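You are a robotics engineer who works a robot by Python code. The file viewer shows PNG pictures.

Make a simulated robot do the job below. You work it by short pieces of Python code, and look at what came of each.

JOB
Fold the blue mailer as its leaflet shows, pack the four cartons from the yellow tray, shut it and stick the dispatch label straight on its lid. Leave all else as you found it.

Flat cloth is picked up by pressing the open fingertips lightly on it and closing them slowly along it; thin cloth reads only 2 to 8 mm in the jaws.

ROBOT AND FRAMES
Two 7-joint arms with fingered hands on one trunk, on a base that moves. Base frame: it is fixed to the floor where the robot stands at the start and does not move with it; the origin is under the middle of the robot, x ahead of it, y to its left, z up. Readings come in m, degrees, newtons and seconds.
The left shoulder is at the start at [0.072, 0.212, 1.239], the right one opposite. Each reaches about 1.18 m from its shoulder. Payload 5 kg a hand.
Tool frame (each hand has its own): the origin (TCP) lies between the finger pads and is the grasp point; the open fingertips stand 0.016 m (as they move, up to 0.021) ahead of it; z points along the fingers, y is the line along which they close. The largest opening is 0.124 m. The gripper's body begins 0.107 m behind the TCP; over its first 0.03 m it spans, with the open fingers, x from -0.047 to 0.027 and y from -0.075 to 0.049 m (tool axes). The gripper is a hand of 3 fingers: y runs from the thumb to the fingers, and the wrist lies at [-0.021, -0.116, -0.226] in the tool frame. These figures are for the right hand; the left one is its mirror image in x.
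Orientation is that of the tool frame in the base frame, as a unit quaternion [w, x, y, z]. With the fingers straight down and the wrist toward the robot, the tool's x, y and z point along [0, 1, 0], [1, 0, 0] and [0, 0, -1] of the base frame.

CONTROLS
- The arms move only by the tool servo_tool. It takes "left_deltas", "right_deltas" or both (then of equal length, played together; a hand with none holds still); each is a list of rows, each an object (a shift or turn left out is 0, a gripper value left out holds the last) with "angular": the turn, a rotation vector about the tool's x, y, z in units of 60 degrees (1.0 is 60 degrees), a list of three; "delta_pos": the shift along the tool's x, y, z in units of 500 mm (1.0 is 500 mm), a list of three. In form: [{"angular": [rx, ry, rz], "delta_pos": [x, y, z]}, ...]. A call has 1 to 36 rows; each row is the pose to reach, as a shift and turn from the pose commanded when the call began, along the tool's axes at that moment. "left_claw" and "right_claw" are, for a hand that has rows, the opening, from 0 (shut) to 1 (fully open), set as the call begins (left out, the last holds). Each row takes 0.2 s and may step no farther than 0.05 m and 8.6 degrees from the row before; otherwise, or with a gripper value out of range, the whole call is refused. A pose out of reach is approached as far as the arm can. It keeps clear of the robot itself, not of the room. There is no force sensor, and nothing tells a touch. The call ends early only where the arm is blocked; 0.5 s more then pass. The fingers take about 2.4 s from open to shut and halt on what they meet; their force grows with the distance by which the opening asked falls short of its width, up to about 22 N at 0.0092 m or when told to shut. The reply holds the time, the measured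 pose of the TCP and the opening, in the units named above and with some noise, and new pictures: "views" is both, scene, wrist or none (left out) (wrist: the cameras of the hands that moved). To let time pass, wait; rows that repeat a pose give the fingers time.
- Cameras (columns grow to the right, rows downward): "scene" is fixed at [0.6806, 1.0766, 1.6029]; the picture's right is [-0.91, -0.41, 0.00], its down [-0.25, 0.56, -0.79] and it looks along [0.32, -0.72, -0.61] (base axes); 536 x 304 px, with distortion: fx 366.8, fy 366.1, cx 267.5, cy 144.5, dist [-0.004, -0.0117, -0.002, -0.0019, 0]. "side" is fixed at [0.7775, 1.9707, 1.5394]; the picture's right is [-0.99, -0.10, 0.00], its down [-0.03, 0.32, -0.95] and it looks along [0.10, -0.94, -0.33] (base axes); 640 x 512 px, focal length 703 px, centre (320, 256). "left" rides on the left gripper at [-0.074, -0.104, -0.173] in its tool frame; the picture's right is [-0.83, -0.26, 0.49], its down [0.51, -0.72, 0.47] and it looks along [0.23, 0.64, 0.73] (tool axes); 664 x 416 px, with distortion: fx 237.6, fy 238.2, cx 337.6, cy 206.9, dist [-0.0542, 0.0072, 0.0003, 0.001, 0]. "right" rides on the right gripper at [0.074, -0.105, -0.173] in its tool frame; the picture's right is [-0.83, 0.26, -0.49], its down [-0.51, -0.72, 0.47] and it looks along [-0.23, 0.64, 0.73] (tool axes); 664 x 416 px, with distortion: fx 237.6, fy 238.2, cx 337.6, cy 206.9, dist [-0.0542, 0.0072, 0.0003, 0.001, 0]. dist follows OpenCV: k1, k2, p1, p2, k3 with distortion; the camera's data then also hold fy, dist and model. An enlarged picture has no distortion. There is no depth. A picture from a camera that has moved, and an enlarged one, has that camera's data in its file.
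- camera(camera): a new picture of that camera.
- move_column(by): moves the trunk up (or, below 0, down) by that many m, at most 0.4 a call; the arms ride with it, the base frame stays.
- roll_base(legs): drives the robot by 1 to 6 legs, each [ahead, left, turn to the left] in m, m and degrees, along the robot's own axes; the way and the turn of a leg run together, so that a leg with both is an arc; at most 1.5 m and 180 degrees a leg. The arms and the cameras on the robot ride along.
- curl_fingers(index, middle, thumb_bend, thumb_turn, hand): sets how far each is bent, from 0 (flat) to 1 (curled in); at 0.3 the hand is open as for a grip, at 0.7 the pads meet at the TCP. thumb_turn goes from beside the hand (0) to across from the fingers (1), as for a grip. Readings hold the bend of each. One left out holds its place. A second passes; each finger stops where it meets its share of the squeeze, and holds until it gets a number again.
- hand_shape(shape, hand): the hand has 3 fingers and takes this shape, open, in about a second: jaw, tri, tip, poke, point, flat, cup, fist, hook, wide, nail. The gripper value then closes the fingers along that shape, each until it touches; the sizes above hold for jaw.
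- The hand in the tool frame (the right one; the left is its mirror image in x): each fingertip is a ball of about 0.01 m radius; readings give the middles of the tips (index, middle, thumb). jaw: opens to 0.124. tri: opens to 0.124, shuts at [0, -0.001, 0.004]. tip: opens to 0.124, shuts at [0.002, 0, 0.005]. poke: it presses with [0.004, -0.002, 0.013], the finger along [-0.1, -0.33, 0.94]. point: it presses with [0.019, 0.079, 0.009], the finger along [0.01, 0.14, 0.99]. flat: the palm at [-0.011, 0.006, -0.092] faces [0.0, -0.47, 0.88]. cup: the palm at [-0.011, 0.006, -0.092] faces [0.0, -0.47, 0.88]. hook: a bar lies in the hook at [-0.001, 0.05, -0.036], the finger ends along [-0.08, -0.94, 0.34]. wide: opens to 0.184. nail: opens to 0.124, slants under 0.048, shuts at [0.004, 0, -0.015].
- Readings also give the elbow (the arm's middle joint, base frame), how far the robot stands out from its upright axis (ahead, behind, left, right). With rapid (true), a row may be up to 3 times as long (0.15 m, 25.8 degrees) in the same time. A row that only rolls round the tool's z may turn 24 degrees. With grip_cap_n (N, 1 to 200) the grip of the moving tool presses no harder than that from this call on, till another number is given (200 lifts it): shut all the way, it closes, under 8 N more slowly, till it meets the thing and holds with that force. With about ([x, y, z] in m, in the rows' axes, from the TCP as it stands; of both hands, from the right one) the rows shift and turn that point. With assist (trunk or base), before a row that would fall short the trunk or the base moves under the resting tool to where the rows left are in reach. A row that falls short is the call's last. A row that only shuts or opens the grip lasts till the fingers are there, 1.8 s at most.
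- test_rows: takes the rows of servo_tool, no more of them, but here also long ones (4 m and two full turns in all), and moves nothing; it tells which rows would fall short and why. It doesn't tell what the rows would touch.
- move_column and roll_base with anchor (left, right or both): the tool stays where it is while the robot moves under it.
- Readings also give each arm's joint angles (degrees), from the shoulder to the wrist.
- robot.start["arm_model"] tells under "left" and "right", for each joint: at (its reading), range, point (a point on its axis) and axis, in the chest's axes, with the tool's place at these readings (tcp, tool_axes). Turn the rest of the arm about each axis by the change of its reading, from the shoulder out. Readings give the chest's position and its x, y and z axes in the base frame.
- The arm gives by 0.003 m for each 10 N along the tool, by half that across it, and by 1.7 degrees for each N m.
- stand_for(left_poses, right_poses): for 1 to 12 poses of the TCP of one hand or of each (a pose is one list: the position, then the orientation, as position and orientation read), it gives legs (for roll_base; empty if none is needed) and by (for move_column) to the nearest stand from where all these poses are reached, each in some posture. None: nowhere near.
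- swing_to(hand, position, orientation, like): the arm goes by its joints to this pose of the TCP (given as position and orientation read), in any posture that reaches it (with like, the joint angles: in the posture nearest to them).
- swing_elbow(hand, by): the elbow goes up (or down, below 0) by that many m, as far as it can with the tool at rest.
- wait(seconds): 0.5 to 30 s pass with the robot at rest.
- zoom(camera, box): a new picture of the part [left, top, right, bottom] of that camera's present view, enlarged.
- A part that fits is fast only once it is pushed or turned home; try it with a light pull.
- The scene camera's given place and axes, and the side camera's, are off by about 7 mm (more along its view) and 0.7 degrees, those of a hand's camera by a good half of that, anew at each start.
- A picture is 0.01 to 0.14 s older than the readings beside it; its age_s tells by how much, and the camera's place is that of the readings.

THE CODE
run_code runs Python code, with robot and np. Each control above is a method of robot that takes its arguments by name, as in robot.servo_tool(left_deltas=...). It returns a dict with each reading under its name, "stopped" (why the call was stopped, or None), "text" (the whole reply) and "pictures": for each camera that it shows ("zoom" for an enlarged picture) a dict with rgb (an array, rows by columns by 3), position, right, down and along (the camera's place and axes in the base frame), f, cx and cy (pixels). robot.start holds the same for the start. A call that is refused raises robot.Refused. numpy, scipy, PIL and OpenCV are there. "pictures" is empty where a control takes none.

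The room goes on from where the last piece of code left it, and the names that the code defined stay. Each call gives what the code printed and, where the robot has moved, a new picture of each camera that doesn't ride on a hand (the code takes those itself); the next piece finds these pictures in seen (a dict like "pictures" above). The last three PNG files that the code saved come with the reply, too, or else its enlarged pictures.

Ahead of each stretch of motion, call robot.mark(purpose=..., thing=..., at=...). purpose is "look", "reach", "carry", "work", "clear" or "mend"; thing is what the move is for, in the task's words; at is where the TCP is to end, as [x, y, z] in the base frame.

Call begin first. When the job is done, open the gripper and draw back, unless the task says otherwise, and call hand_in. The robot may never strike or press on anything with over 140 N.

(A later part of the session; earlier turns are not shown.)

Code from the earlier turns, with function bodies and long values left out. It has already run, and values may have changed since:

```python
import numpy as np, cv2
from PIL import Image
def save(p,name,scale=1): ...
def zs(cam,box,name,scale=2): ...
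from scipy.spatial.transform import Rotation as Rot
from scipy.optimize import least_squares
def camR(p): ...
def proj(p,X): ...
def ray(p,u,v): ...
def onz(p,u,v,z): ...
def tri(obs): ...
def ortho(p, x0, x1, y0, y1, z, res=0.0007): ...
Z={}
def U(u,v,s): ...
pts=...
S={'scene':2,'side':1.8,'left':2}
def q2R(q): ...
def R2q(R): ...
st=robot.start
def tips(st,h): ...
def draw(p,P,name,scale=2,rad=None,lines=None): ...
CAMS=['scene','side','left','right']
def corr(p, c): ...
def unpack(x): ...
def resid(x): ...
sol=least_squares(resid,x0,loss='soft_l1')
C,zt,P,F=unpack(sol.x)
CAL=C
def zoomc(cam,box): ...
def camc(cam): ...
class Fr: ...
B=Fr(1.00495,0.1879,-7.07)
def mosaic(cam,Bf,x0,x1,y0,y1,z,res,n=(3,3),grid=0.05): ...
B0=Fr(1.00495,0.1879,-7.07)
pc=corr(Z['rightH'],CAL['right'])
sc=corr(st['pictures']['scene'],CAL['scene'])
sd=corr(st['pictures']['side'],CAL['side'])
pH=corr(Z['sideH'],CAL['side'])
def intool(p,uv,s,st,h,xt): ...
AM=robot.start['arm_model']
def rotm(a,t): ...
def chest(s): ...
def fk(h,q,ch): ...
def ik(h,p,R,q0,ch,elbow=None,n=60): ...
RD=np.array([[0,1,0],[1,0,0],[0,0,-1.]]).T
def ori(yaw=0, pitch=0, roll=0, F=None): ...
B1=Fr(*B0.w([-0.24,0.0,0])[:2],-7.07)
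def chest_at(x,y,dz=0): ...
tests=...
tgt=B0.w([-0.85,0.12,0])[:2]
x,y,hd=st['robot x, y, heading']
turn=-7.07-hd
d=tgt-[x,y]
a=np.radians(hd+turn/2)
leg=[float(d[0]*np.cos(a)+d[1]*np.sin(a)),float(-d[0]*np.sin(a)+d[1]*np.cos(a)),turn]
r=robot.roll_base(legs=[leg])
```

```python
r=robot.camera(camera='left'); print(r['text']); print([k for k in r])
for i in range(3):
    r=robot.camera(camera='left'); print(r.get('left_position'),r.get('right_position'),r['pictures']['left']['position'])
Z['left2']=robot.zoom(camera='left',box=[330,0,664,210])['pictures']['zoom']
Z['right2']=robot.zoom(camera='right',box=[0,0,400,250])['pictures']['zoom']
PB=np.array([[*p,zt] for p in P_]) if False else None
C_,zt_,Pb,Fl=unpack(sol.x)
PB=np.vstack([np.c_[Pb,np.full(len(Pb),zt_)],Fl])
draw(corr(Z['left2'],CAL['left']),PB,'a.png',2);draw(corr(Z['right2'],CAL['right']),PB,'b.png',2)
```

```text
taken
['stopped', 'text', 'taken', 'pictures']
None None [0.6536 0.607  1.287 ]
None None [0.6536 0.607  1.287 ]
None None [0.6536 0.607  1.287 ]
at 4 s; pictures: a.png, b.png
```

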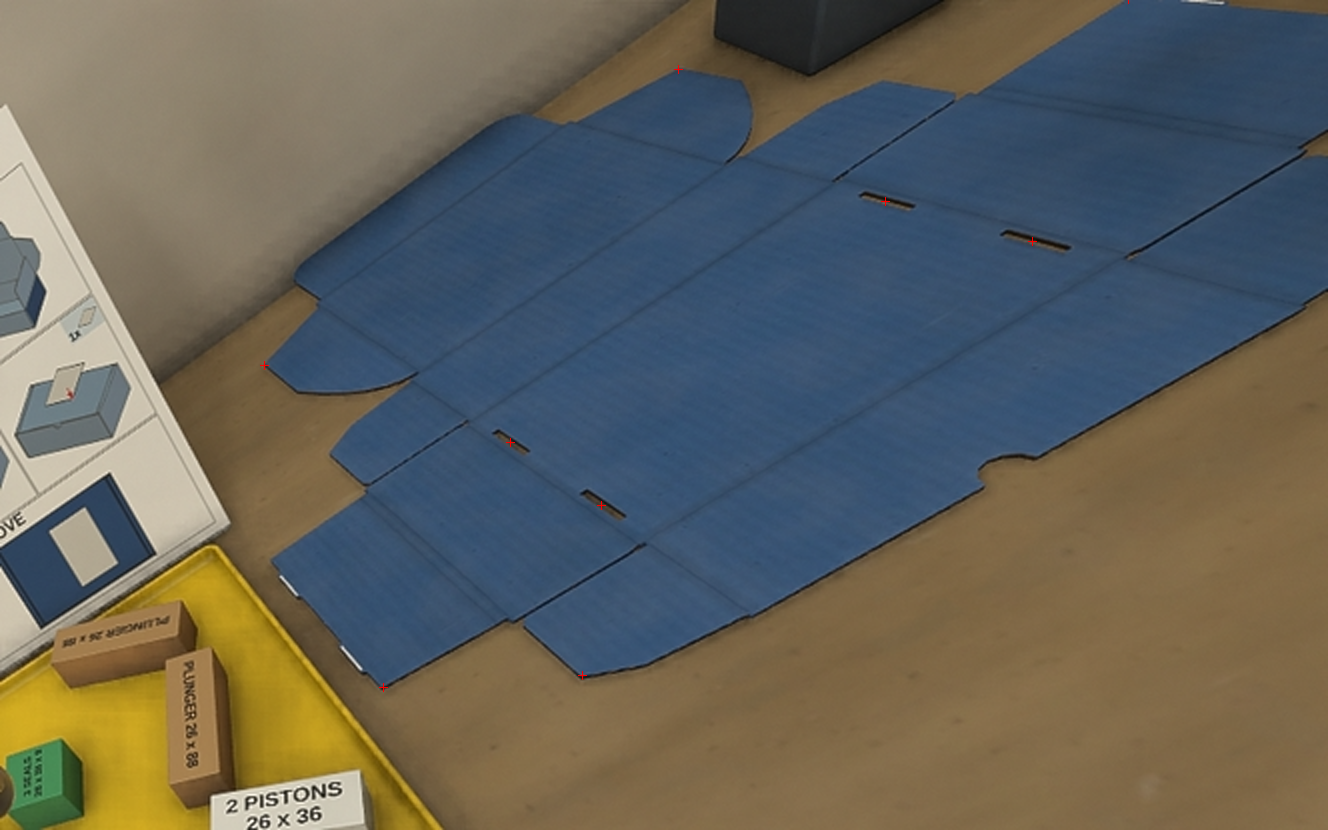

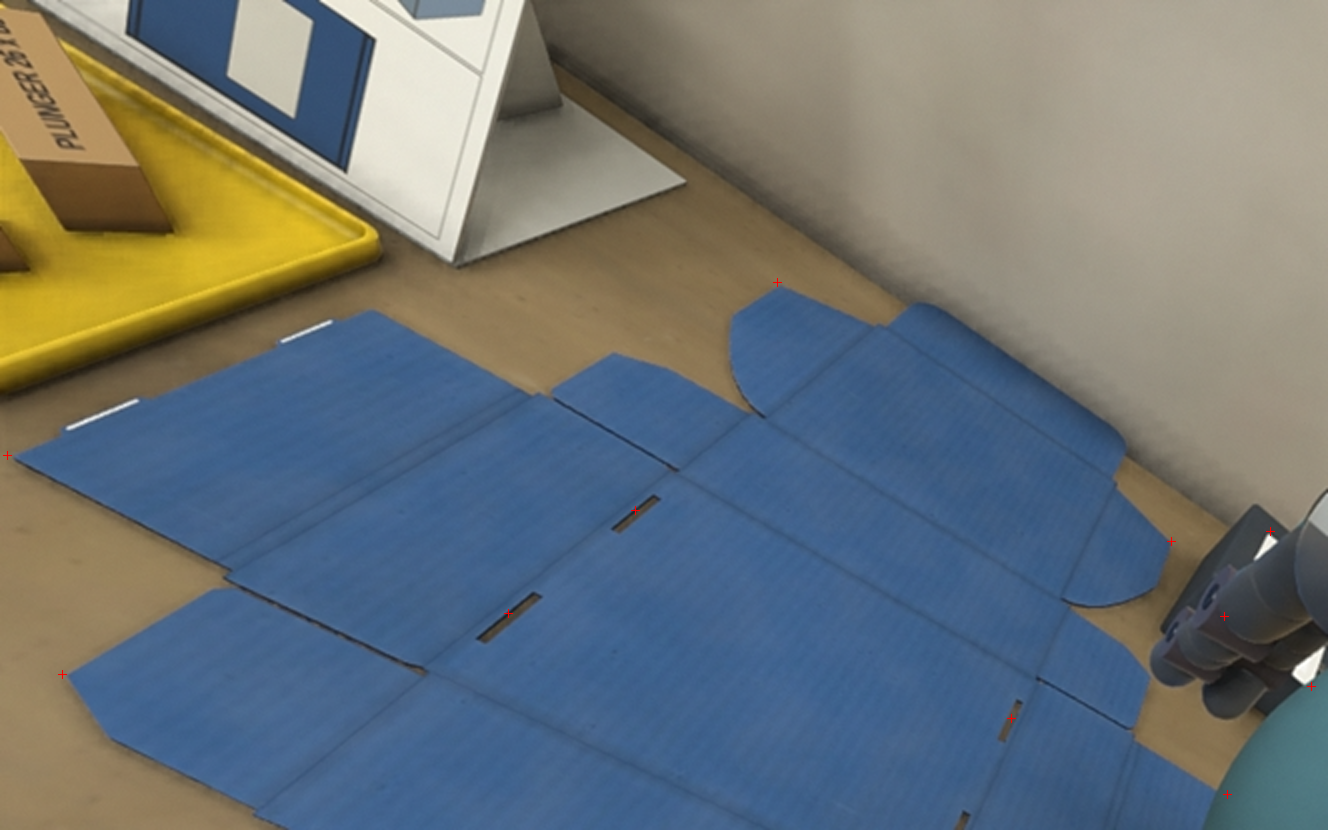

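```python
S.update(left2=2,right2=2)
for n,uv in dict(slotR_back=(887,201),slotR_front=(1036,241),slotL_back=(511,442),slotL_front=(603,504),lidflapR=(680,70),lidflapL=(267,366),earFL=(583,678),Lin_front=(383,687)).items(): pts[n]['left2']=uv
for n,uv in dict(slotL_back=(636,514),slotL_front=(510,618),slotR_back=(1010,721),lidflapL=(781,287),lidflapR=(1171,541),Lin_front=(14,457),earFL=(68,677)).items(): pts[n]['right2']=uv
_unp=unpack
def unpack2(x):
    C,z,P,F=_unp(x); C['left2']=C['left'];C['right2']=C['right'];return C,z,P,F
unpack=unpack2
sol=least_squares(resid,sol.x,loss='soft_l1'); C,zt,Pb,Fl=unpack(sol.x)
cov=np.linalg.inv(sol.jac.T@sol.jac); print(zt,np.sqrt(cov[24,24]),np.sqrt(np.mean(sol.fun**2)))
for c in CAMS: print(c,np.degrees(C[c][:3]).round(2),C[c][3:].round(4))
CAL=C
cen=Pb[:4].mean(0); d=(Pb[2]+Pb[3]-Pb[0]-Pb[1])/2; print(cen,np.degrees(np.arctan2(-d[0],d[1])),np.linalg.norm(d))
print(B0.l(Fl).round(4))
# leaflet rectified
zl=zoomc('side',[40,195,240,405]); save(zl,'b.png',1.5)
m=mosaic('left',B0,-0.2,0.14,0.27,0.56,0.035,0.0004,n=(2,2)); Image.fromarray(m).save('a.png')
m=mosaic('scene',B0,-0.2,0.14,0.27,0.56,0.035,0.0004,n=(2,2)); Image.fromarray(m).save('c.png')
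```

```text
0.8536353208910874 0.0009537607195025079 0.6877836696840328
scene [ 0.   -0.61  0.42] [-0.0092  0.0007  0.0132]
side [-0.27  0.11 -0.2 ] [-0.0006 -0.0014  0.0046]
left [-0.07  0.2  -0.3 ] [ 0.0002 -0.003  -0.0006]
right [-0.03 -0.26  0.15] [-0.0037 -0.0003 -0.0026]
[1.00355799 0.18848195] -7.039965823644037 0.22848415741562025
[[ 0.255  -0.2212  0.0768]
 [ 0.2446 -0.2962  0.0758]
 [ 0.1297 -0.2755  0.0767]
 [ 0.1418 -0.2013  0.0765]]
at 4 s; pictures: b.png, a.png, c.png
```

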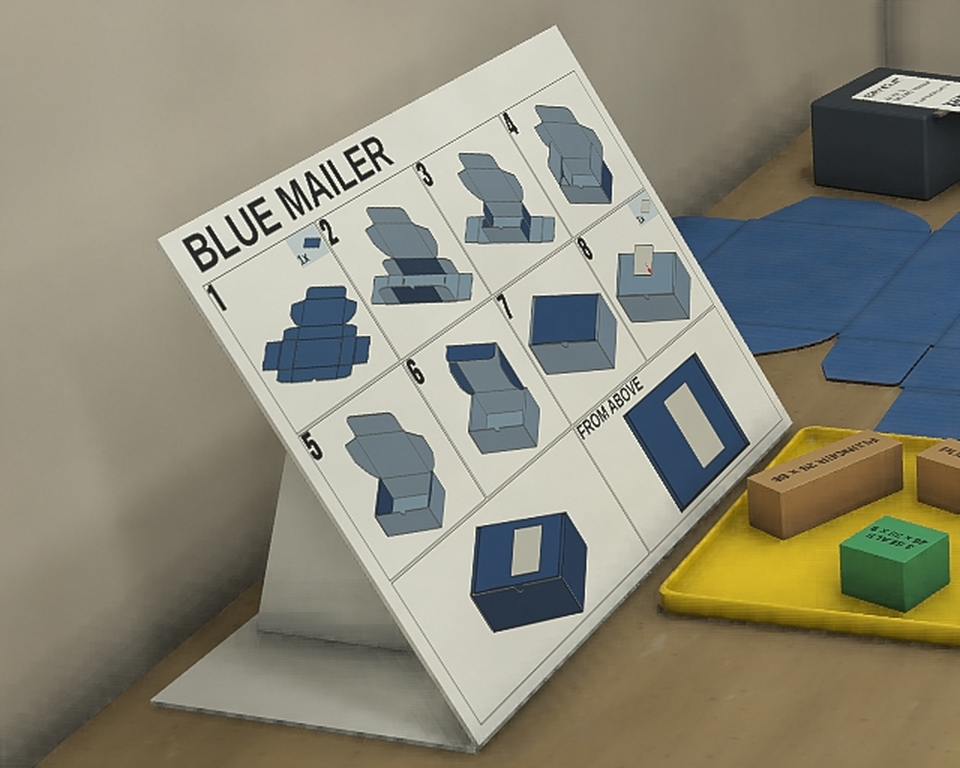

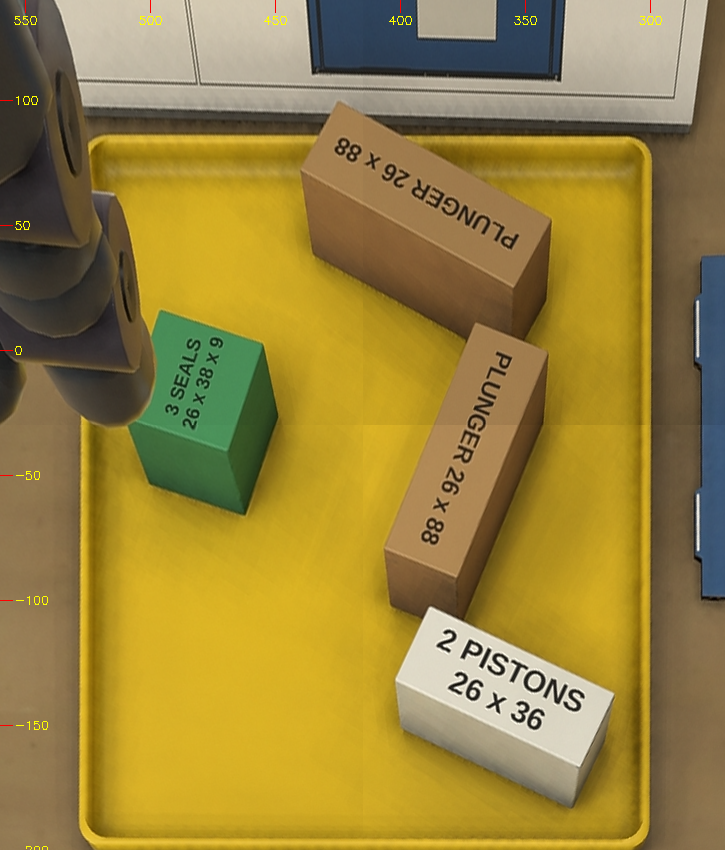

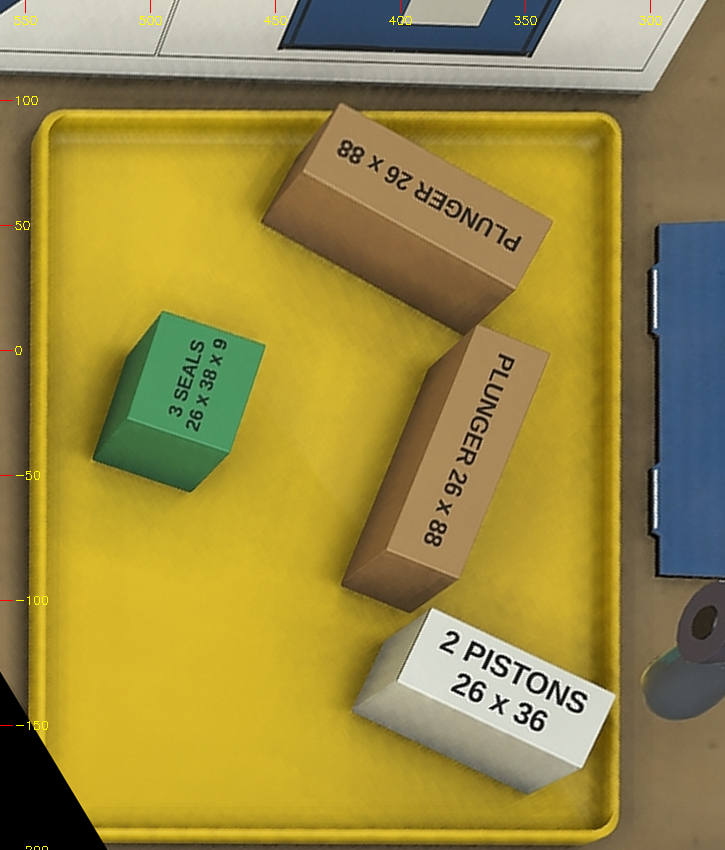

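```python
ZT=0.851
B0=Fr(1.0036,0.1885,-7.05); B=B0
robot.mark(purpose='reach',thing='front wall of the blue mailer',at=[float(v) for v in B0.w([-0.40,-0.08,0.03])])
cur=robot.hand_shape(shape='nail',hand='right'); print(cur['text'])
def around(cam,X,half):
    p=camc(cam); u=proj(p,X)[0]; H,W=p['rgb'].shape[:2]; d=(X-p['position'])@p['along']; hp=half*p['f']/d
    hx=hp*W/H
    b=[max(0,u[0]-hx),max(0,u[1]-hp),min(W,u[0]+hx),min(H,u[1]+hp)]
    return zoomc(cam,[int(round(v)) for v in b])
X=np.array(cur['right_position'])+[0,0,0.05]
pa=around('side',X,0.1); draw(pa,tips(cur,'right'),'a.png',1.6,0.01)
pb=around('scene',X,0.1); draw(pb,tips(cur,'right'),'b.png',2,0.01)
```

```text
t: 5.3
left_position: [0.7696, 0.6667, 1.1144]
left_orientation: [0.0, 0.754, 0.657, -0.001]
left_finger_gap: 0.124
left_shape: jaw
left_bend: [0.3, 0.3, 0.3, 0.97]
left_fingertips: [[-0.0085, 0.0711, 0.003], [0.0158, 0.0716, 0.0054], [-0.0014, -0.0722, 0.0009]]
left_joint angles: [62.0, 68.1, -10.1, 137.7, 66.2, -98.1, 47.6]
left_elbow: [0.4725, 1.0328, 1.1069]
right_position: [0.8926, 0.061, 1.0426]
right_orientation: [0.0, 0.754, 0.657, 0.0]
right_finger_gap: 0.1194
right_shape: nail
right_bend: [0.32, 0.92, 0.3, 0.97]
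right_fingertips: [[0.0012, 0.0669, 0.0035], [-0.013, -0.0046, -0.0548], [0.0004, -0.0719, 0.0018]]
right_joint angles: [66.2, 9.3, 1.2, 112.9, 10.2, -114.8, 2.8]
right_elbow: [0.5356, 0.074, 0.8945]
trunk travel left (down, up): [-0.434, 0.13]
robot x, y, heading: [0.1825, 0.4156, -7.6]
stands out: [0.832, 0.26, 0.748, 0.361]
chest position: [0.2338, 0.4078, 1.2479]
chest axes: [[0.8814, -0.1209, -0.4566], [0.1359, 0.9907, -0.0001], [0.4524, -0.062, 0.8897]]
at 5 s; pictures: scene, side, a.png, b.png
```

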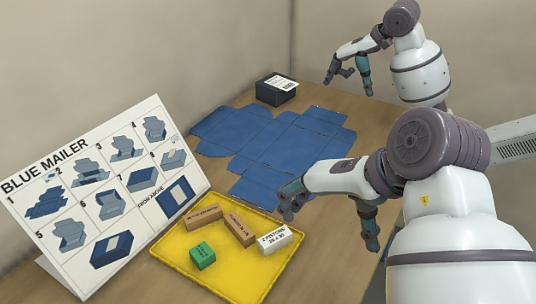

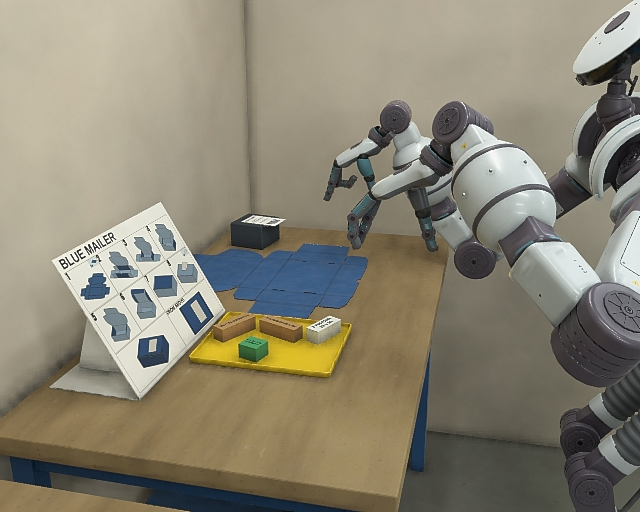

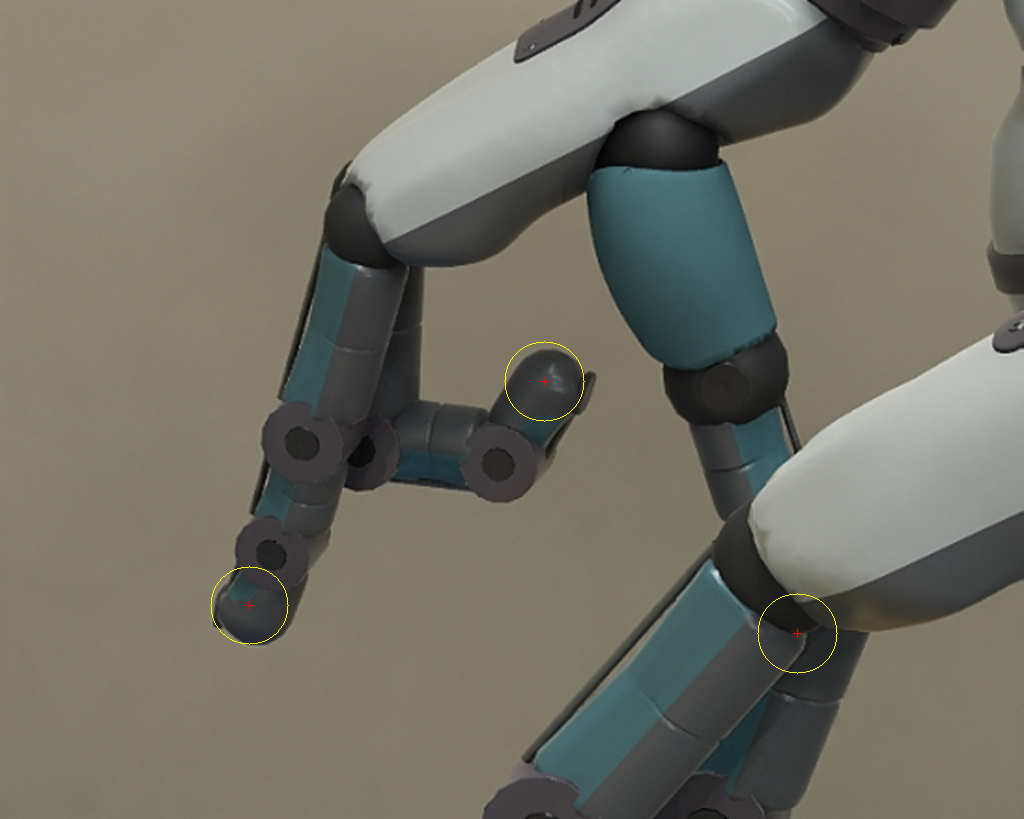

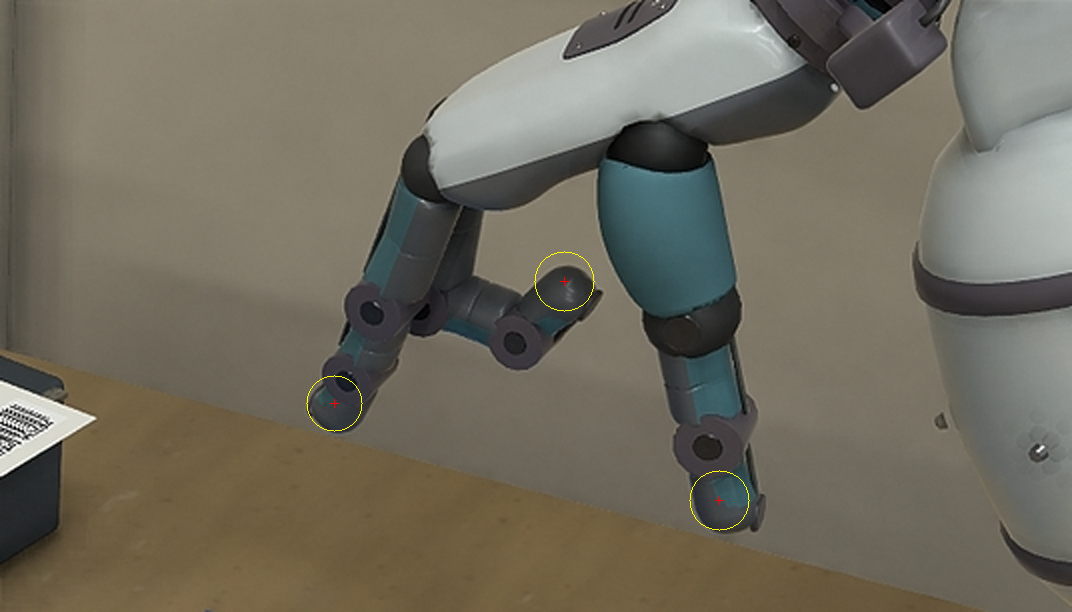

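```python
from scipy.spatial.transform import Slerp
CMD={}
def pose(h,s=None):
    s=cur if s is None else s
    q=np.array(s[h+'_orientation']);return np.array(s[h+'_position']),q2R(q/np.linalg.norm(q))
def sync(*hs):
    for h in hs: CMD[h]=pose(h)
sync('left','right')
def at(F,p,R,pt=(0,0,0)):
    "pose that puts tool point pt at p (in frame F)"
    return F.w(p)-R@np.array(pt,float),R
def ang(Ra,Rb): return np.degrees(np.linalg.norm(Rot.from_matrix(Ra.T@Rb).as_rotvec()))
def lerp(a,b,t,pt=(0,0,0)):
    pt=np.array(pt,float);R=a[1]@Rot.from_rotvec(t*Rot.from_matrix(a[1].T@b[1]).as_rotvec()).as_matrix()
    return (1-t)*(a[0]+a[1]@pt)+t*(b[0]+b[1]@pt)-R@pt,R
def seg(a,b,v=0.04,w=8.0,n=None,pt=(0,0,0)):
    if n is None: n=max(1,int(np.ceil(max(np.linalg.norm(a[0]-b[0])/v,ang(a[1],b[1])/w)-1e-6)))
    return [lerp(a,b,(i+1)/n,pt) for i in range(n)]
def path(a,wps,v=0.04,w=8.0,pt=(0,0,0)):
    out=[]
    for b in wps:
        vv=v
        if len(b)==3: vv=b[2]
        out+=seg(a,b[:2],vv,w,pt=pt);a=b[:2]
    return out
def spline(a,wps,v=0.042,w=8.0,n=None,ease=True):
    "smooth path through the way points, evenly timed"
    from scipy.interpolate import PchipInterpolator
    K=[a]+list(wps); d=[0]
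    for i in range(len(K)-1): d.append(d[-1]+max(np.linalg.norm(K[i][0]-K[i+1][0])/v,ang(K[i][1],K[i+1][1])/w,1e-3))
    P=PchipInterpolator(d,np.array([k[0] for k in K])); SL=Slerp(d,Rot.from_matrix(np.array([k[1] for k in K])))
    m=int(np.ceil(d[-1]+(1 if ease else 0))) if n is None else n
    while True:
        wts=np.ones(m)
        if ease and m>3: wts[0]=wts[-1]=0.5
        ts=np.clip(np.cumsum(wts)/wts.sum()*d[-1],0,d[-1]); out=[(P(t),SL(t).as_matrix()) for t in ts]
        A=[a]+out
        if all(np.linalg.norm(A[i][0]-A[i+1][0])<0.049 and ang(A[i][1],A[i+1][1])<8.5 for i in range(m)): return out
        m+=1
def rows(h,T):
    p0,R0=CMD[h]
    return [{'delta_pos':[float(x) for x in R0.T@(p-p0)/0.5],'angular':[float(x) for x in np.degrees(Rot.from_matrix(R0.T@R).as_rotvec())/60]} for p,R in T]
def pad(L,Rr):
    n=max(len(L or []),len(Rr or []))
    f=lambda T: None if T is None else list(T)+[T[-1]]*(n-len(T))
    return f(L),f(Rr)
def test(left=None,right=None):
    left,right=pad(left,right);kw={}
    if left: kw['left_deltas']=rows('left',left)
    if right: kw['right_deltas']=rows('right',right)
    r=robot.test_rows(**kw);print(r['text']);return r
def report(F=None):
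    F=B if F is None else F
    for h in ['left','right']:
        p,R=pose(h); q=cur[h+'_joint angles']; P=fk(h,q,chest(cur))[2]
        print(h,'tcp',(F.l(p)*1000).round(1),'err',((p-CMD[h][0])@F.R*1000).round(1),round(ang(R,CMD[h][1]),1),'gap',cur[h+'_finger_gap'],cur[h+'_bend'],'q',np.round(q).astype(int),'elbow(B0)',B0.l(cur[h+'_elbow']).round(2))
        print('   tips',(F.l(tips(cur,h))*1000).round(1).tolist(),'tool',(np.array(cur[h+'_fingertips'])*1000).round(1).tolist())
    print('t',cur['t'],'chest',B0.l(cur['chest position']).round(3),'stopped',cur['stopped'])
def go(left=None,right=None,lc=None,rc=None,quiet=False,**kw):
    global cur
    left,right=pad(left,right); n=len(left or right); i=0
    while i<n:
        k=dict(kw)
        if left: k['left_deltas']=rows('left',left[i:i+36])
        if right: k['right_deltas']=rows('right',right[i:i+36])
        if lc is not None and i==0: k['left_claw']=float(lc)
        if rc is not None and i==0: k['right_claw']=float(rc)
        cur=robot.servo_tool(**k)
        if left: CMD['left']=left[min(i+35,n-1)]
        if right: CMD['right']=right[min(i+35,n-1)]
        i+=36
        if cur['stopped'] or 'short' in cur['text']:
            print('!!',cur['text']); report(); raise RuntimeError('stopped')
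    if not quiet: report()
    return cur
def mark(purpose,thing,T): robot.mark(purpose=purpose,thing=thing,at=[float(x) for x in (T[0] if isinstance(T,tuple) else T[-1][0])])
def simarm(h,T,q=None,every=4):
    q=np.array(cur[h+'_joint angles'] if q is None else q);ch=chest(cur)
    for i,(p,R) in enumerate(T):
        q,e,P=ik(h,p,R,q,ch)
        if i%every==0 or i==len(T)-1 or e>0.002: print(i,q.round(0),round(e,4),'elbow',B0.l(P[3]).round(2),'fore',B0.l(P[3]*0.4+P[5]*0.6).round(2))
    return q
report()
Rh=ori(-90,0,12)
holdUp=at(B0,[0.01,0.075,0.035],Rh)
TL=spline(CMD['left'],[at(B0,[-0.06,0.17,0.11],ori(-70,0,8)),holdUp]); print(len(TL))
simarm('left',TL); test(left=TL)
B1=Fr(*B0.w([-0.24,-0.015,0])[:2],-7.05)
ch=chest(cur)
for o in [(0,15,0),(30,15,0),(45,20,0),(60,20,-10),(90,0,-40)]:
  for p in [[-0.175,-0.08,0.0],[-0.05,-0.08,0.06]]:
    T=at(B1,p,ori(*o),(0,-0.034,-0.01))
    q,e,P=ik('right',*T,cur['right_joint angles'],ch,B0.w([-0.6,-0.4,0.2]));print(o,q.round(0),round(e,4),B0.l(P[3]).round(2),B0.l(P[5]).round(2))
```

```text
left tcp [-290.9  445.9  263.4] err [0. 0. 0.] 0.0 gap 0.124 [0.3, 0.3, 0.3, 0.97] q [ 62  68 -10 138  66 -98  48] elbow(B0) [-0.63  0.77  0.26]
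   tips [[-220.0, 436.3, 260.3], [-219.1, 460.6, 257.9], [-363.1, 445.5, 262.6]] tool [[-8.5, 71.1, 3.0], [15.8, 71.6, 5.4], [-1.4, -72.2, 0.9]]
right tcp [ -94.5 -140.2  191.6] err [0. 0. 0.] 0.0 gap 0.1194 [0.32, 0.92, 0.3, 0.97] q [  66    9    1  113   10 -115    3] elbow(B0) [-0.45 -0.17  0.04]
   tips [[-27.6, -139.9, 188.1], [-99.3, -153.1, 246.4], [-166.4, -138.7, 189.8]] tool [[1.2, 66.9, 3.5], [-13.0, -4.6, -54.8], [0.4, -71.9, 1.8]]
t 5.3 chest [-0.791  0.123  0.397] stopped None
14
0 [ 65.  65. -14. 136.  65. -98.  44.] 0.0 elbow [-0.61  0.76  0.24] fore [-0.48  0.58  0.39]
4 [ 74.  48. -30. 123.  60. -89.  17.] 0.0 elbow [-0.5   0.68  0.18] fore [-0.37  0.5   0.33]
8 [ 79.  34. -41. 103.  65. -81. -15.] 0.0 elbow [-0.43  0.58  0.16] fore [-0.26  0.41  0.28]
12 [ 84.  19. -48.  78.  71. -75. -49.] 0.0 elbow [-0.37  0.46  0.16] fore [-0.17  0.31  0.23]
13 [ 85.  17. -49.  74.  72. -74. -54.] 0.0 elbow [-0.36  0.45  0.16] fore [-0.16  0.29  0.22]
every row is in reach
left fingertips at the last pose, as now bent (base frame): [[1.006, 0.193, 0.88], [1.031, 0.19, 0.884], [1.032, 0.334, 0.884]]
(0, 15, 0) [ 62.  74. -75. 144.  -3. -76.  86.] 0.0826 [-0.68 -0.54  0.25] [-0.51 -0.14  0.15]
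(0, 15, 0) [ 55.  61. -45. 141.  17. -78.  65.] 0.0 [-0.64 -0.5   0.18] [-0.42 -0.12  0.25]
(30, 15, 0) [ 32.  79. -40. 144.  14. -42.  54.] 0.0291 [-0.75 -0.55  0.27] [-0.51 -0.19  0.18]
(30, 15, 0) [ 44.  63. -28. 136.  43. -54.  28.] 0.0 [-0.69 -0.51  0.17] [-0.4  -0.18  0.25]
(45, 20, 0) [ 16.  80. -24. 142.  32. -24.  28.] 0.0 [-0.77 -0.56  0.28] [-0.51 -0.22  0.17]
(45, 20, 0) [ 38.  63. -22. 132.  62. -43.   2.] 0.0 [-0.71 -0.51  0.17] [-0.38 -0.22  0.23]
(60, 20, -10) [ 15.  79. -21. 141.  54. -22.  -9.] 0.0 [-0.77 -0.56  0.28] [-0.5  -0.22  0.18]
(60, 20, -10) [ 39.  63. -22. 131.  74. -44. -23.] 0.0 [-0.7  -0.51  0.17] [-0.37 -0.22  0.24]
(90, 0, -40) [ 40.  81. -52. 144.  25. -30. -20.] 0.0436 [-0.74 -0.56  0.29] [-0.52 -0.19  0.16]
(90, 0, -40) [ 42.  64. -29. 137.  59. -48. -48.] 0.0 [-0.69 -0.51  0.18] [-0.41 -0.18  0.24]
at 5 s; pictures: scene, side
```

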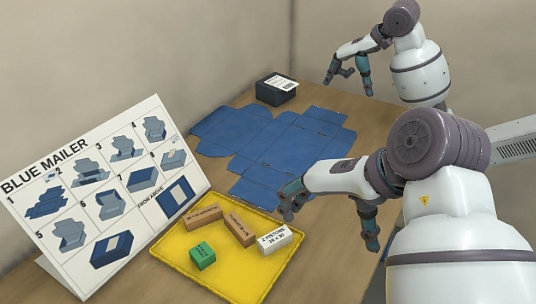

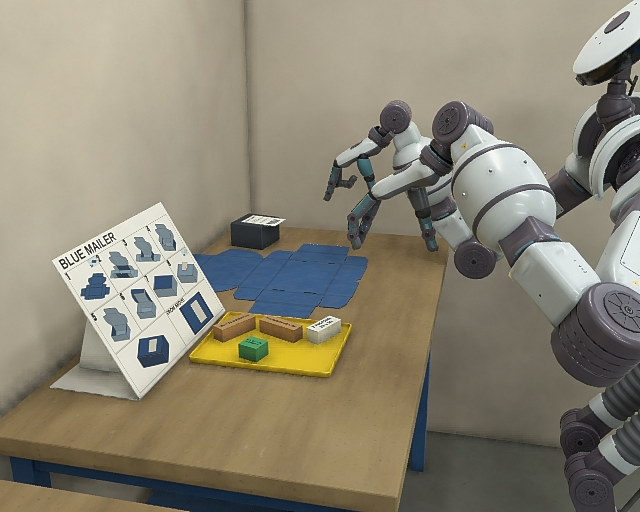

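```python
Rf=ori(20,15,0)
pre=at(B0,[-0.165,-0.075,0.085],Rf)
q,e,P=ik('right',*pre,cur['right_joint angles'],chest(cur),B0.w([-0.55,-0.42,0.22]));print(q.round(0),e,B0.l(P[3]))
mark('reach','front wall of the blue mailer',pre)
cur=robot.swing_to(hand='right',position=[float(v) for v in pre[0]],orientation=[float(v) for v in R2q(pre[1])],like=[float(v) for v in q]); print(cur['text'])
CMD['right']=pre; report()
sync('left','right')
TL=spline(CMD['left'],[at(B0,[-0.06,0.17,0.11],ori(-70,0,8)),holdUp])
TR=spline(CMD['right'],[at(B0,[-0.15,-0.065,0.025],Rf)],n=10)
mark('reach','base and front wall of the blue mailer',TL)
go(TL,TR,rc=0.37);
```

```text
[ 67.  60. -47. 127.  38. -59.  41.] 2.835094471162706e-16 [-0.59429883 -0.49200644  0.20206385]
t: 8.8
left_position: [0.7696, 0.6667, 1.1143]
left_orientation: [0.0, 0.754, 0.657, -0.001]
left_finger_gap: 0.124
left_shape: jaw
left_bend: [0.3, 0.3, 0.3, 0.97]
left_fingertips: [[-0.0085, 0.0711, 0.003], [0.0158, 0.0716, 0.0054], [-0.0014, -0.0722, 0.0009]]
left_joint angles: [61.8, 68.1, -10.2, 137.7, 66.2, -98.0, 47.6]
left_elbow: [0.4732, 1.0316, 1.1084]
right_position: [0.8313, 0.1343, 0.9363]
right_orientation: [0.084, 0.617, 0.775, 0.104]
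right_finger_gap: 0.1193
right_shape: nail
right_bend: [0.32, 0.93, 0.3, 0.97]
right_fingertips: [[0.0016, 0.0669, 0.0058], [-0.0133, -0.0041, -0.0574], [0.0004, -0.0719, 0.0018]]
right_joint angles: [65.1, 59.0, -45.2, 126.8, 37.2, -59.4, 40.4]
right_elbow: [0.3525, -0.2233, 1.0425]
trunk travel left (down, up): [-0.434, 0.13]
robot x, y, heading: [0.1824, 0.4156, -7.6]
stands out: [0.76, 0.26, 0.748, 0.701]
chest position: [0.2333, 0.4082, 1.2489]
chest axes: [[0.8819, -0.1209, -0.4557], [0.1358, 0.9907, 0.0], [0.4515, -0.0619, 0.8901]]
left tcp [-290.9  445.9  263.3] err [ 0.   0.  -0.1] 0.0 gap 0.124 [0.3, 0.3, 0.3, 0.97] q [ 62  68 -10 138  66 -98  48] elbow(B0) [-0.63  0.77  0.26]
   tips [[-220.0, 436.3, 260.2], [-219.1, 460.6, 257.8], [-363.1, 445.5, 262.5]] tool [[-8.5, 71.1, 3.0], [15.8, 71.6, 5.4], [-1.4, -72.2, 0.9]]
right tcp [-164.3  -74.9   85.3] err [0.7 0.1 0.3] 0.4 gap 0.1193 [0.32, 0.93, 0.3, 0.97] q [ 65  59 -45 127  37 -59  40] elbow(B0) [-0.6  -0.49  0.19]
   tips [[-102.8, -50.8, 97.4], [-177.8, -93.9, 139.6], [-229.2, -98.1, 64.5]] tool [[1.6, 66.9, 5.8], [-13.3, -4.1, -57.4], [0.4, -71.9, 1.8]]
t 8.8 chest [-0.791  0.123  0.398] stopped None
left tcp [10.6 77.  37.7] err [0.6 2.  2.7] 0.3 gap 0.124 [0.3, 0.3, 0.3, 0.97] q [ 84  17 -48  74  72 -75 -54] elbow(B0) [-0.36  0.44  0.16]
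   tips [[3.1, 5.9, 32.8], [27.4, 5.4, 35.5], [9.3, 149.2, 36.7]] tool [[-8.5, 71.1, 3.0], [15.8, 71.6, 5.4], [-1.4, -72.2, 0.9]]
right tcp [-152.1  -65.9   25. ] err [-2.1 -0.9  0. ] 0.6 gap 0.0456 [0.65, 0.93, 0.45, 1.0] q [ 62  56 -47 122  32 -56  40] elbow(B0) [-0.6  -0.47  0.16]
   tips [[-125.4, -53.6, 47.1], [-164.6, -84.7, 79.5], [-187.9, -76.0, 31.5]] tool [[2.5, 33.8, -14.1], [-13.3, -4.1, -57.4], [2.7, -34.4, -15.5]]
t 12.0 chest [-0.791  0.124  0.398] stopped None
at 12 s; pictures: scene, side
```

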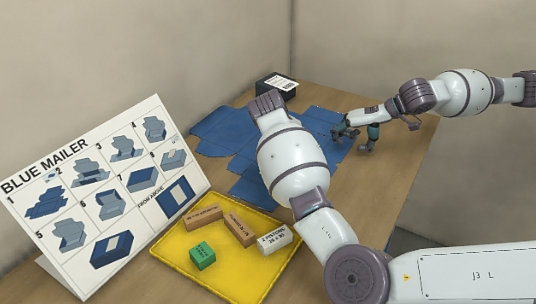

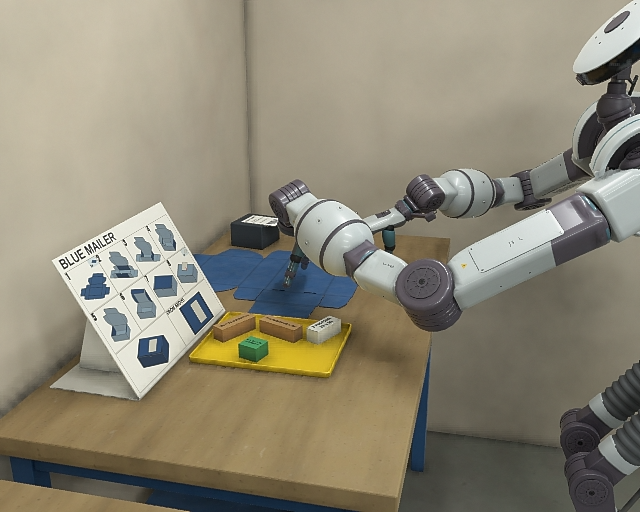

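```python
X=tips(cur,'right')[2]+[0.03,0,0.02]
pb=around('scene',X,0.06); draw(pb,tips(cur,'right'),'a.png',2,0.01)
pr=zoomc('right',[230,150,460,330]); draw(pr,tips(cur,'right'),'b.png',2,0.01)
pl=camc('left'); draw(pl,tips(cur,'right'),'c.png',2)
```

```text
at 12 s; pictures: a.png, b.png, c.png
```

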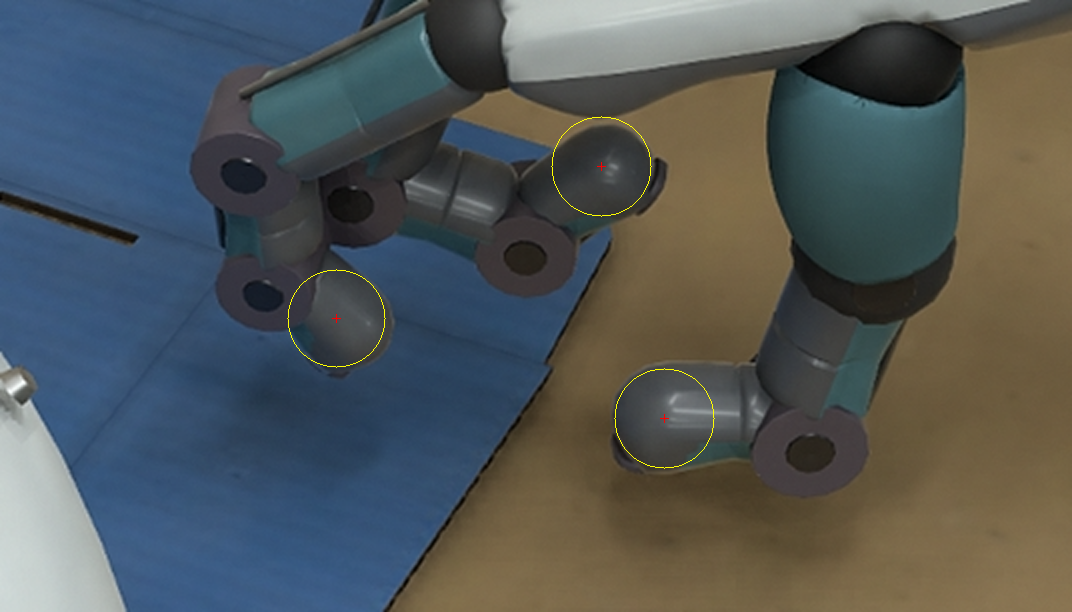

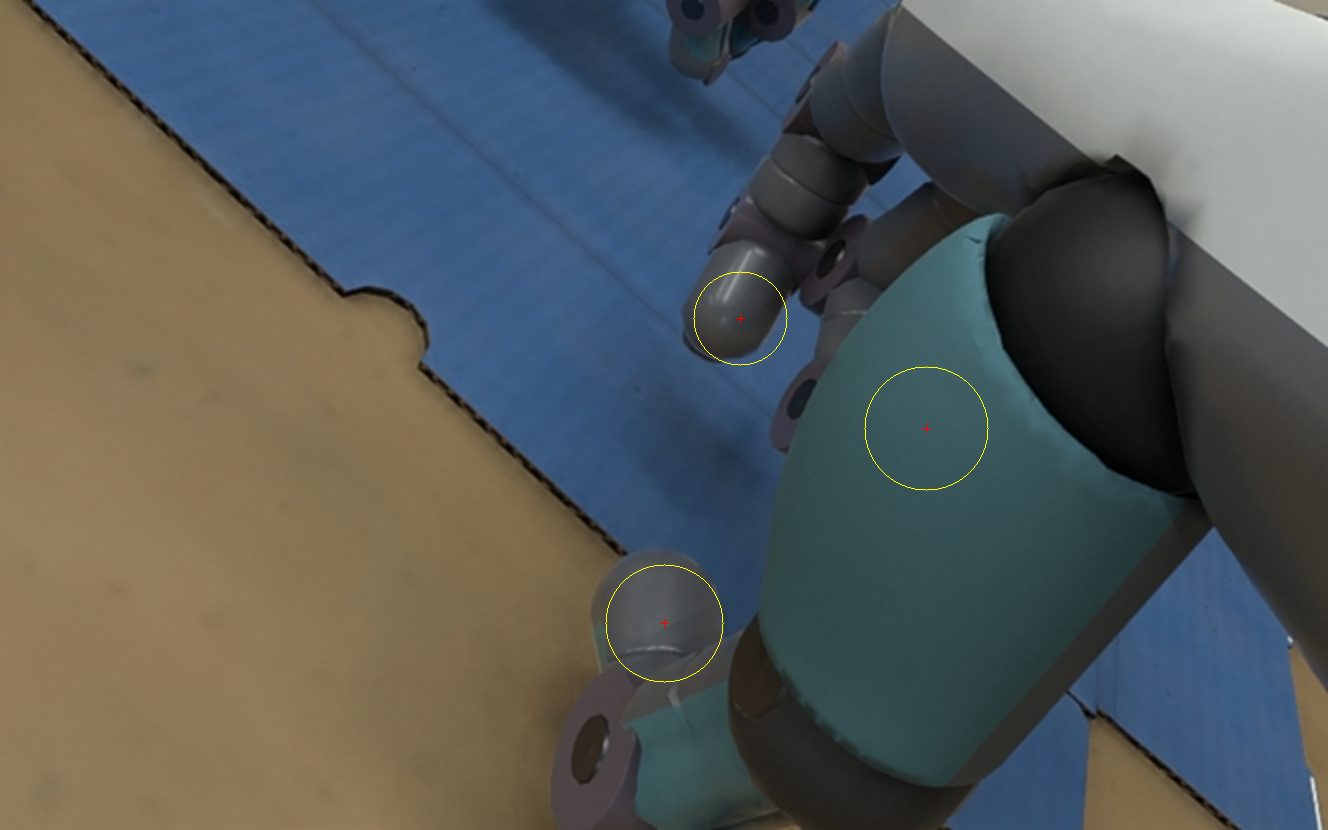

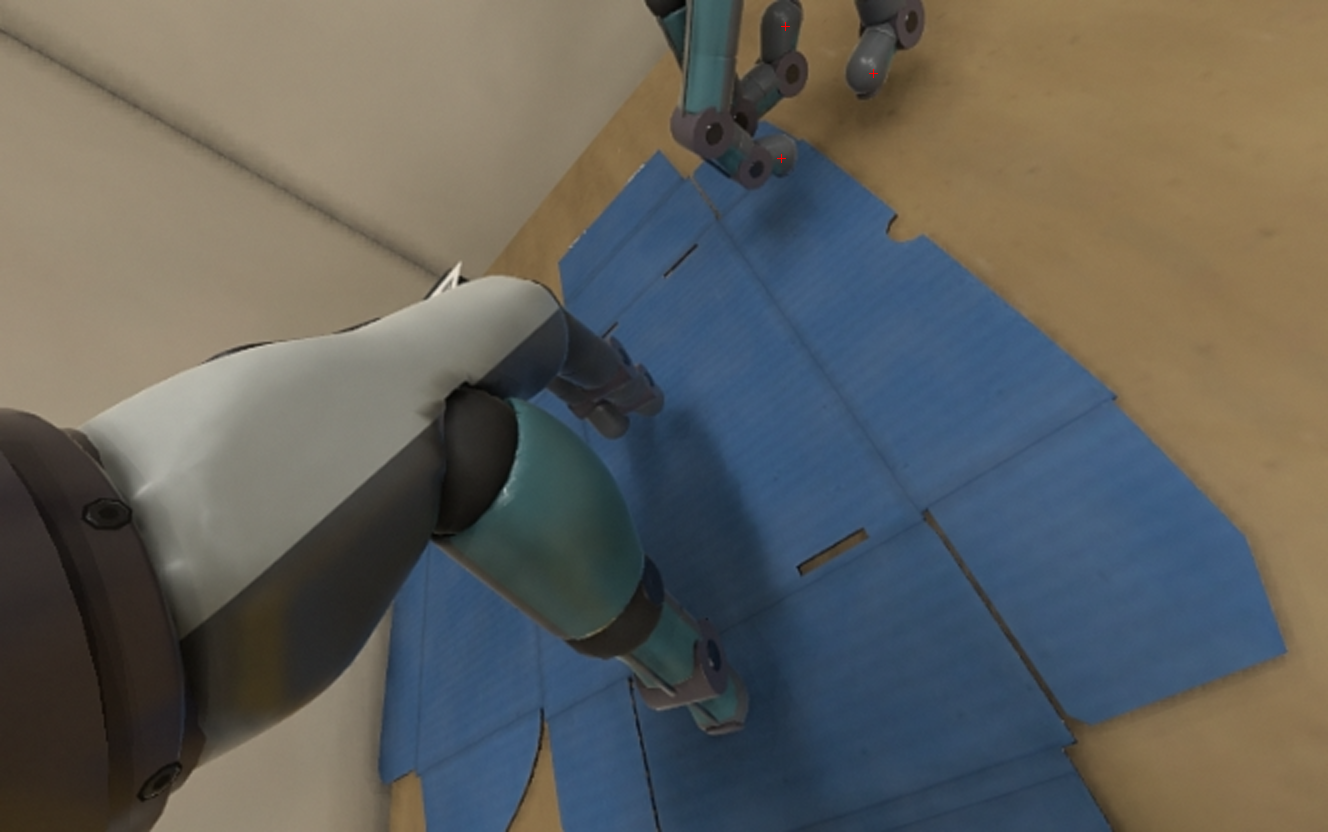

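```python
for n,uv,xt in [('tIP',(810,453),0.0155),('ttip',(664,418),0.0027),('tnail',(622,462),0.0027),('tMCP',(880,295),0.018),('iPIP',(243,174),0.018),('iDIP',(263,297),0.0145),('itip',(340,319),0.0025),('inail',(338,374),0.0025),('mPIP',(350,203),-0.001),('mDIP',(526,257),-0.002)]:
    print(n,intool(pb,uv,2,cur,'right',xt))
Rr=pose('right')[1];p=pose('right')[0]
for n,o in [('tIP',[(pb,810,453),(pr,590,748),(pl,910,19)]),('iDIP',[(pb,263,297),(pl,756,168)]),('iPIP',[(pb,243,174),(pl,713,132)]),('tnail',[(pb,622,462),(pl,861,96)])]:
    X,e=tri([(a,*U(u,v,2)) for a,u,v in o]); print(n,((X-p)@Rr).round(4),e)
z=zoomc('left',[330,0,480,95]); draw(z,tips(cur,'right'),'a.png',2,0.01)
```

```text
tIP [ 0.0155 -0.0596 -0.0272]
ttip [ 0.0027 -0.0343 -0.0155]
tnail [ 0.0027 -0.0309 -0.002 ]
tMCP [ 0.018  -0.0557 -0.0691]
iPIP [ 0.018   0.0658 -0.0508]
iDIP [ 0.0145  0.0514 -0.022 ]
itip [ 0.0025  0.0331 -0.0142]
inail [ 0.0025  0.0287 -0.0011]
mPIP [-0.001   0.0406 -0.0391]
mDIP [-0.002  0.004 -0.039]
tIP [ 0.0117 -0.0598 -0.0259] [0.0014, 0.0022, 0.0036]
iDIP [ 0.0095  0.0514 -0.021 ] [0.0021, 0.0021]
iPIP [ 0.0152  0.0666 -0.0509] [0.002, 0.002]
tnail [-0.0024 -0.0311 -0.0029] [0.0038, 0.0038]
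at 12 s; pictures: a.png
```

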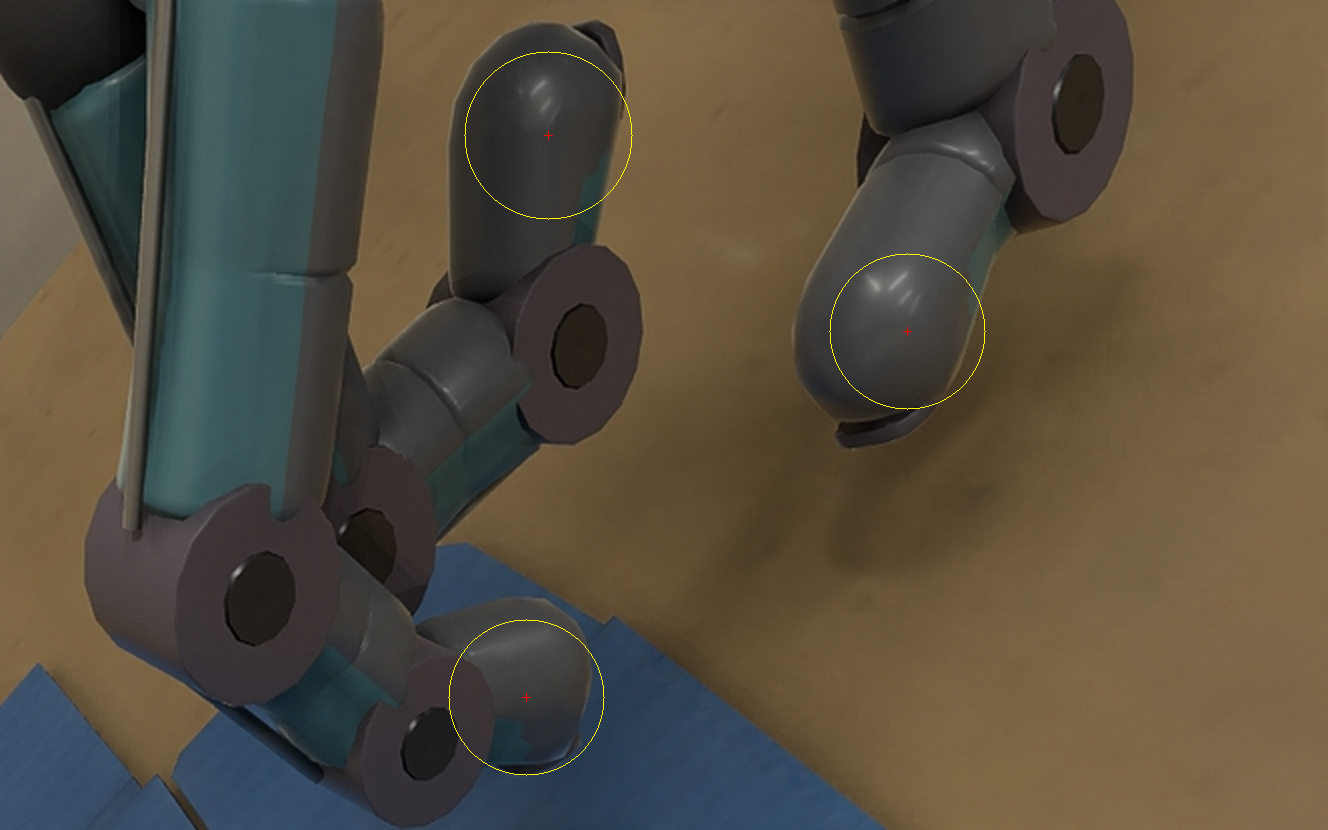

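```python
sync('left','right')
LI=np.array([-0.0085,0.0711,0.003]); NT=np.array([0.0027,-0.029,-0.002])
Rh=ori(-90,0.9,12)
hold=at(B0,[0.005,0.005,0.0095],Rh,LI)
Rf=ori(10,10,0)
n0=at(B0,[-0.162,-0.07,-0.0005],Rf,NT)
TL=path(CMD['left'],[(hold[0]+[0,0,0.006],Rh,0.01),(*hold,0.003)])
TR=path(CMD['right'],[(n0[0]+[0,0,0.005],Rf,0.01),(*n0,0.003)])
mark('reach','base and front wall of the blue mailer',TR)
go(TL,TR)
X=B0.w([-0.155,-0.07,0.01])
pb=around('scene',X,0.035); draw(pb,tips(cur,'right'),'a.png',2)
pl=around('left',X,0.04); draw(pl,tips(cur,'right'),'b.png',1.6)
```

```text
left tcp [11.6 75.1 15.3] err [-1.4 -1.1  2.2] 0.5 gap 0.124 [0.3, 0.3, 0.3, 0.97] q [ 83  17 -48  73  72 -73 -57] elbow(B0) [-0.37  0.44  0.14]
   tips [[4.0, 4.2, 11.4], [27.4, 3.2, 15.1], [13.5, 147.8, 13.1]] tool [[-8.1, 70.9, 3.2], [15.6, 71.8, 4.7], [1.2, -72.7, 1.5]]
right tcp [-133.   -66.8    1.9] err [ 0.1  0.8 -0.7] 0.3 gap 0.0456 [0.65, 0.93, 0.45, 1.0] q [ 63  50 -48 119  28 -66  47] elbow(B0) [-0.57 -0.44  0.14]
   tips [[-103.1, -59.0, 21.7], [-144.6, -82.5, 57.6], [-169.5, -70.6, 11.1]] tool [[2.5, 33.8, -14.1], [-13.3, -4.1, -57.4], [2.7, -34.4, -15.5]]
t 13.3 chest [-0.792  0.123  0.397] stopped None
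at 13 s; pictures: scene, side, a.png, b.png
```

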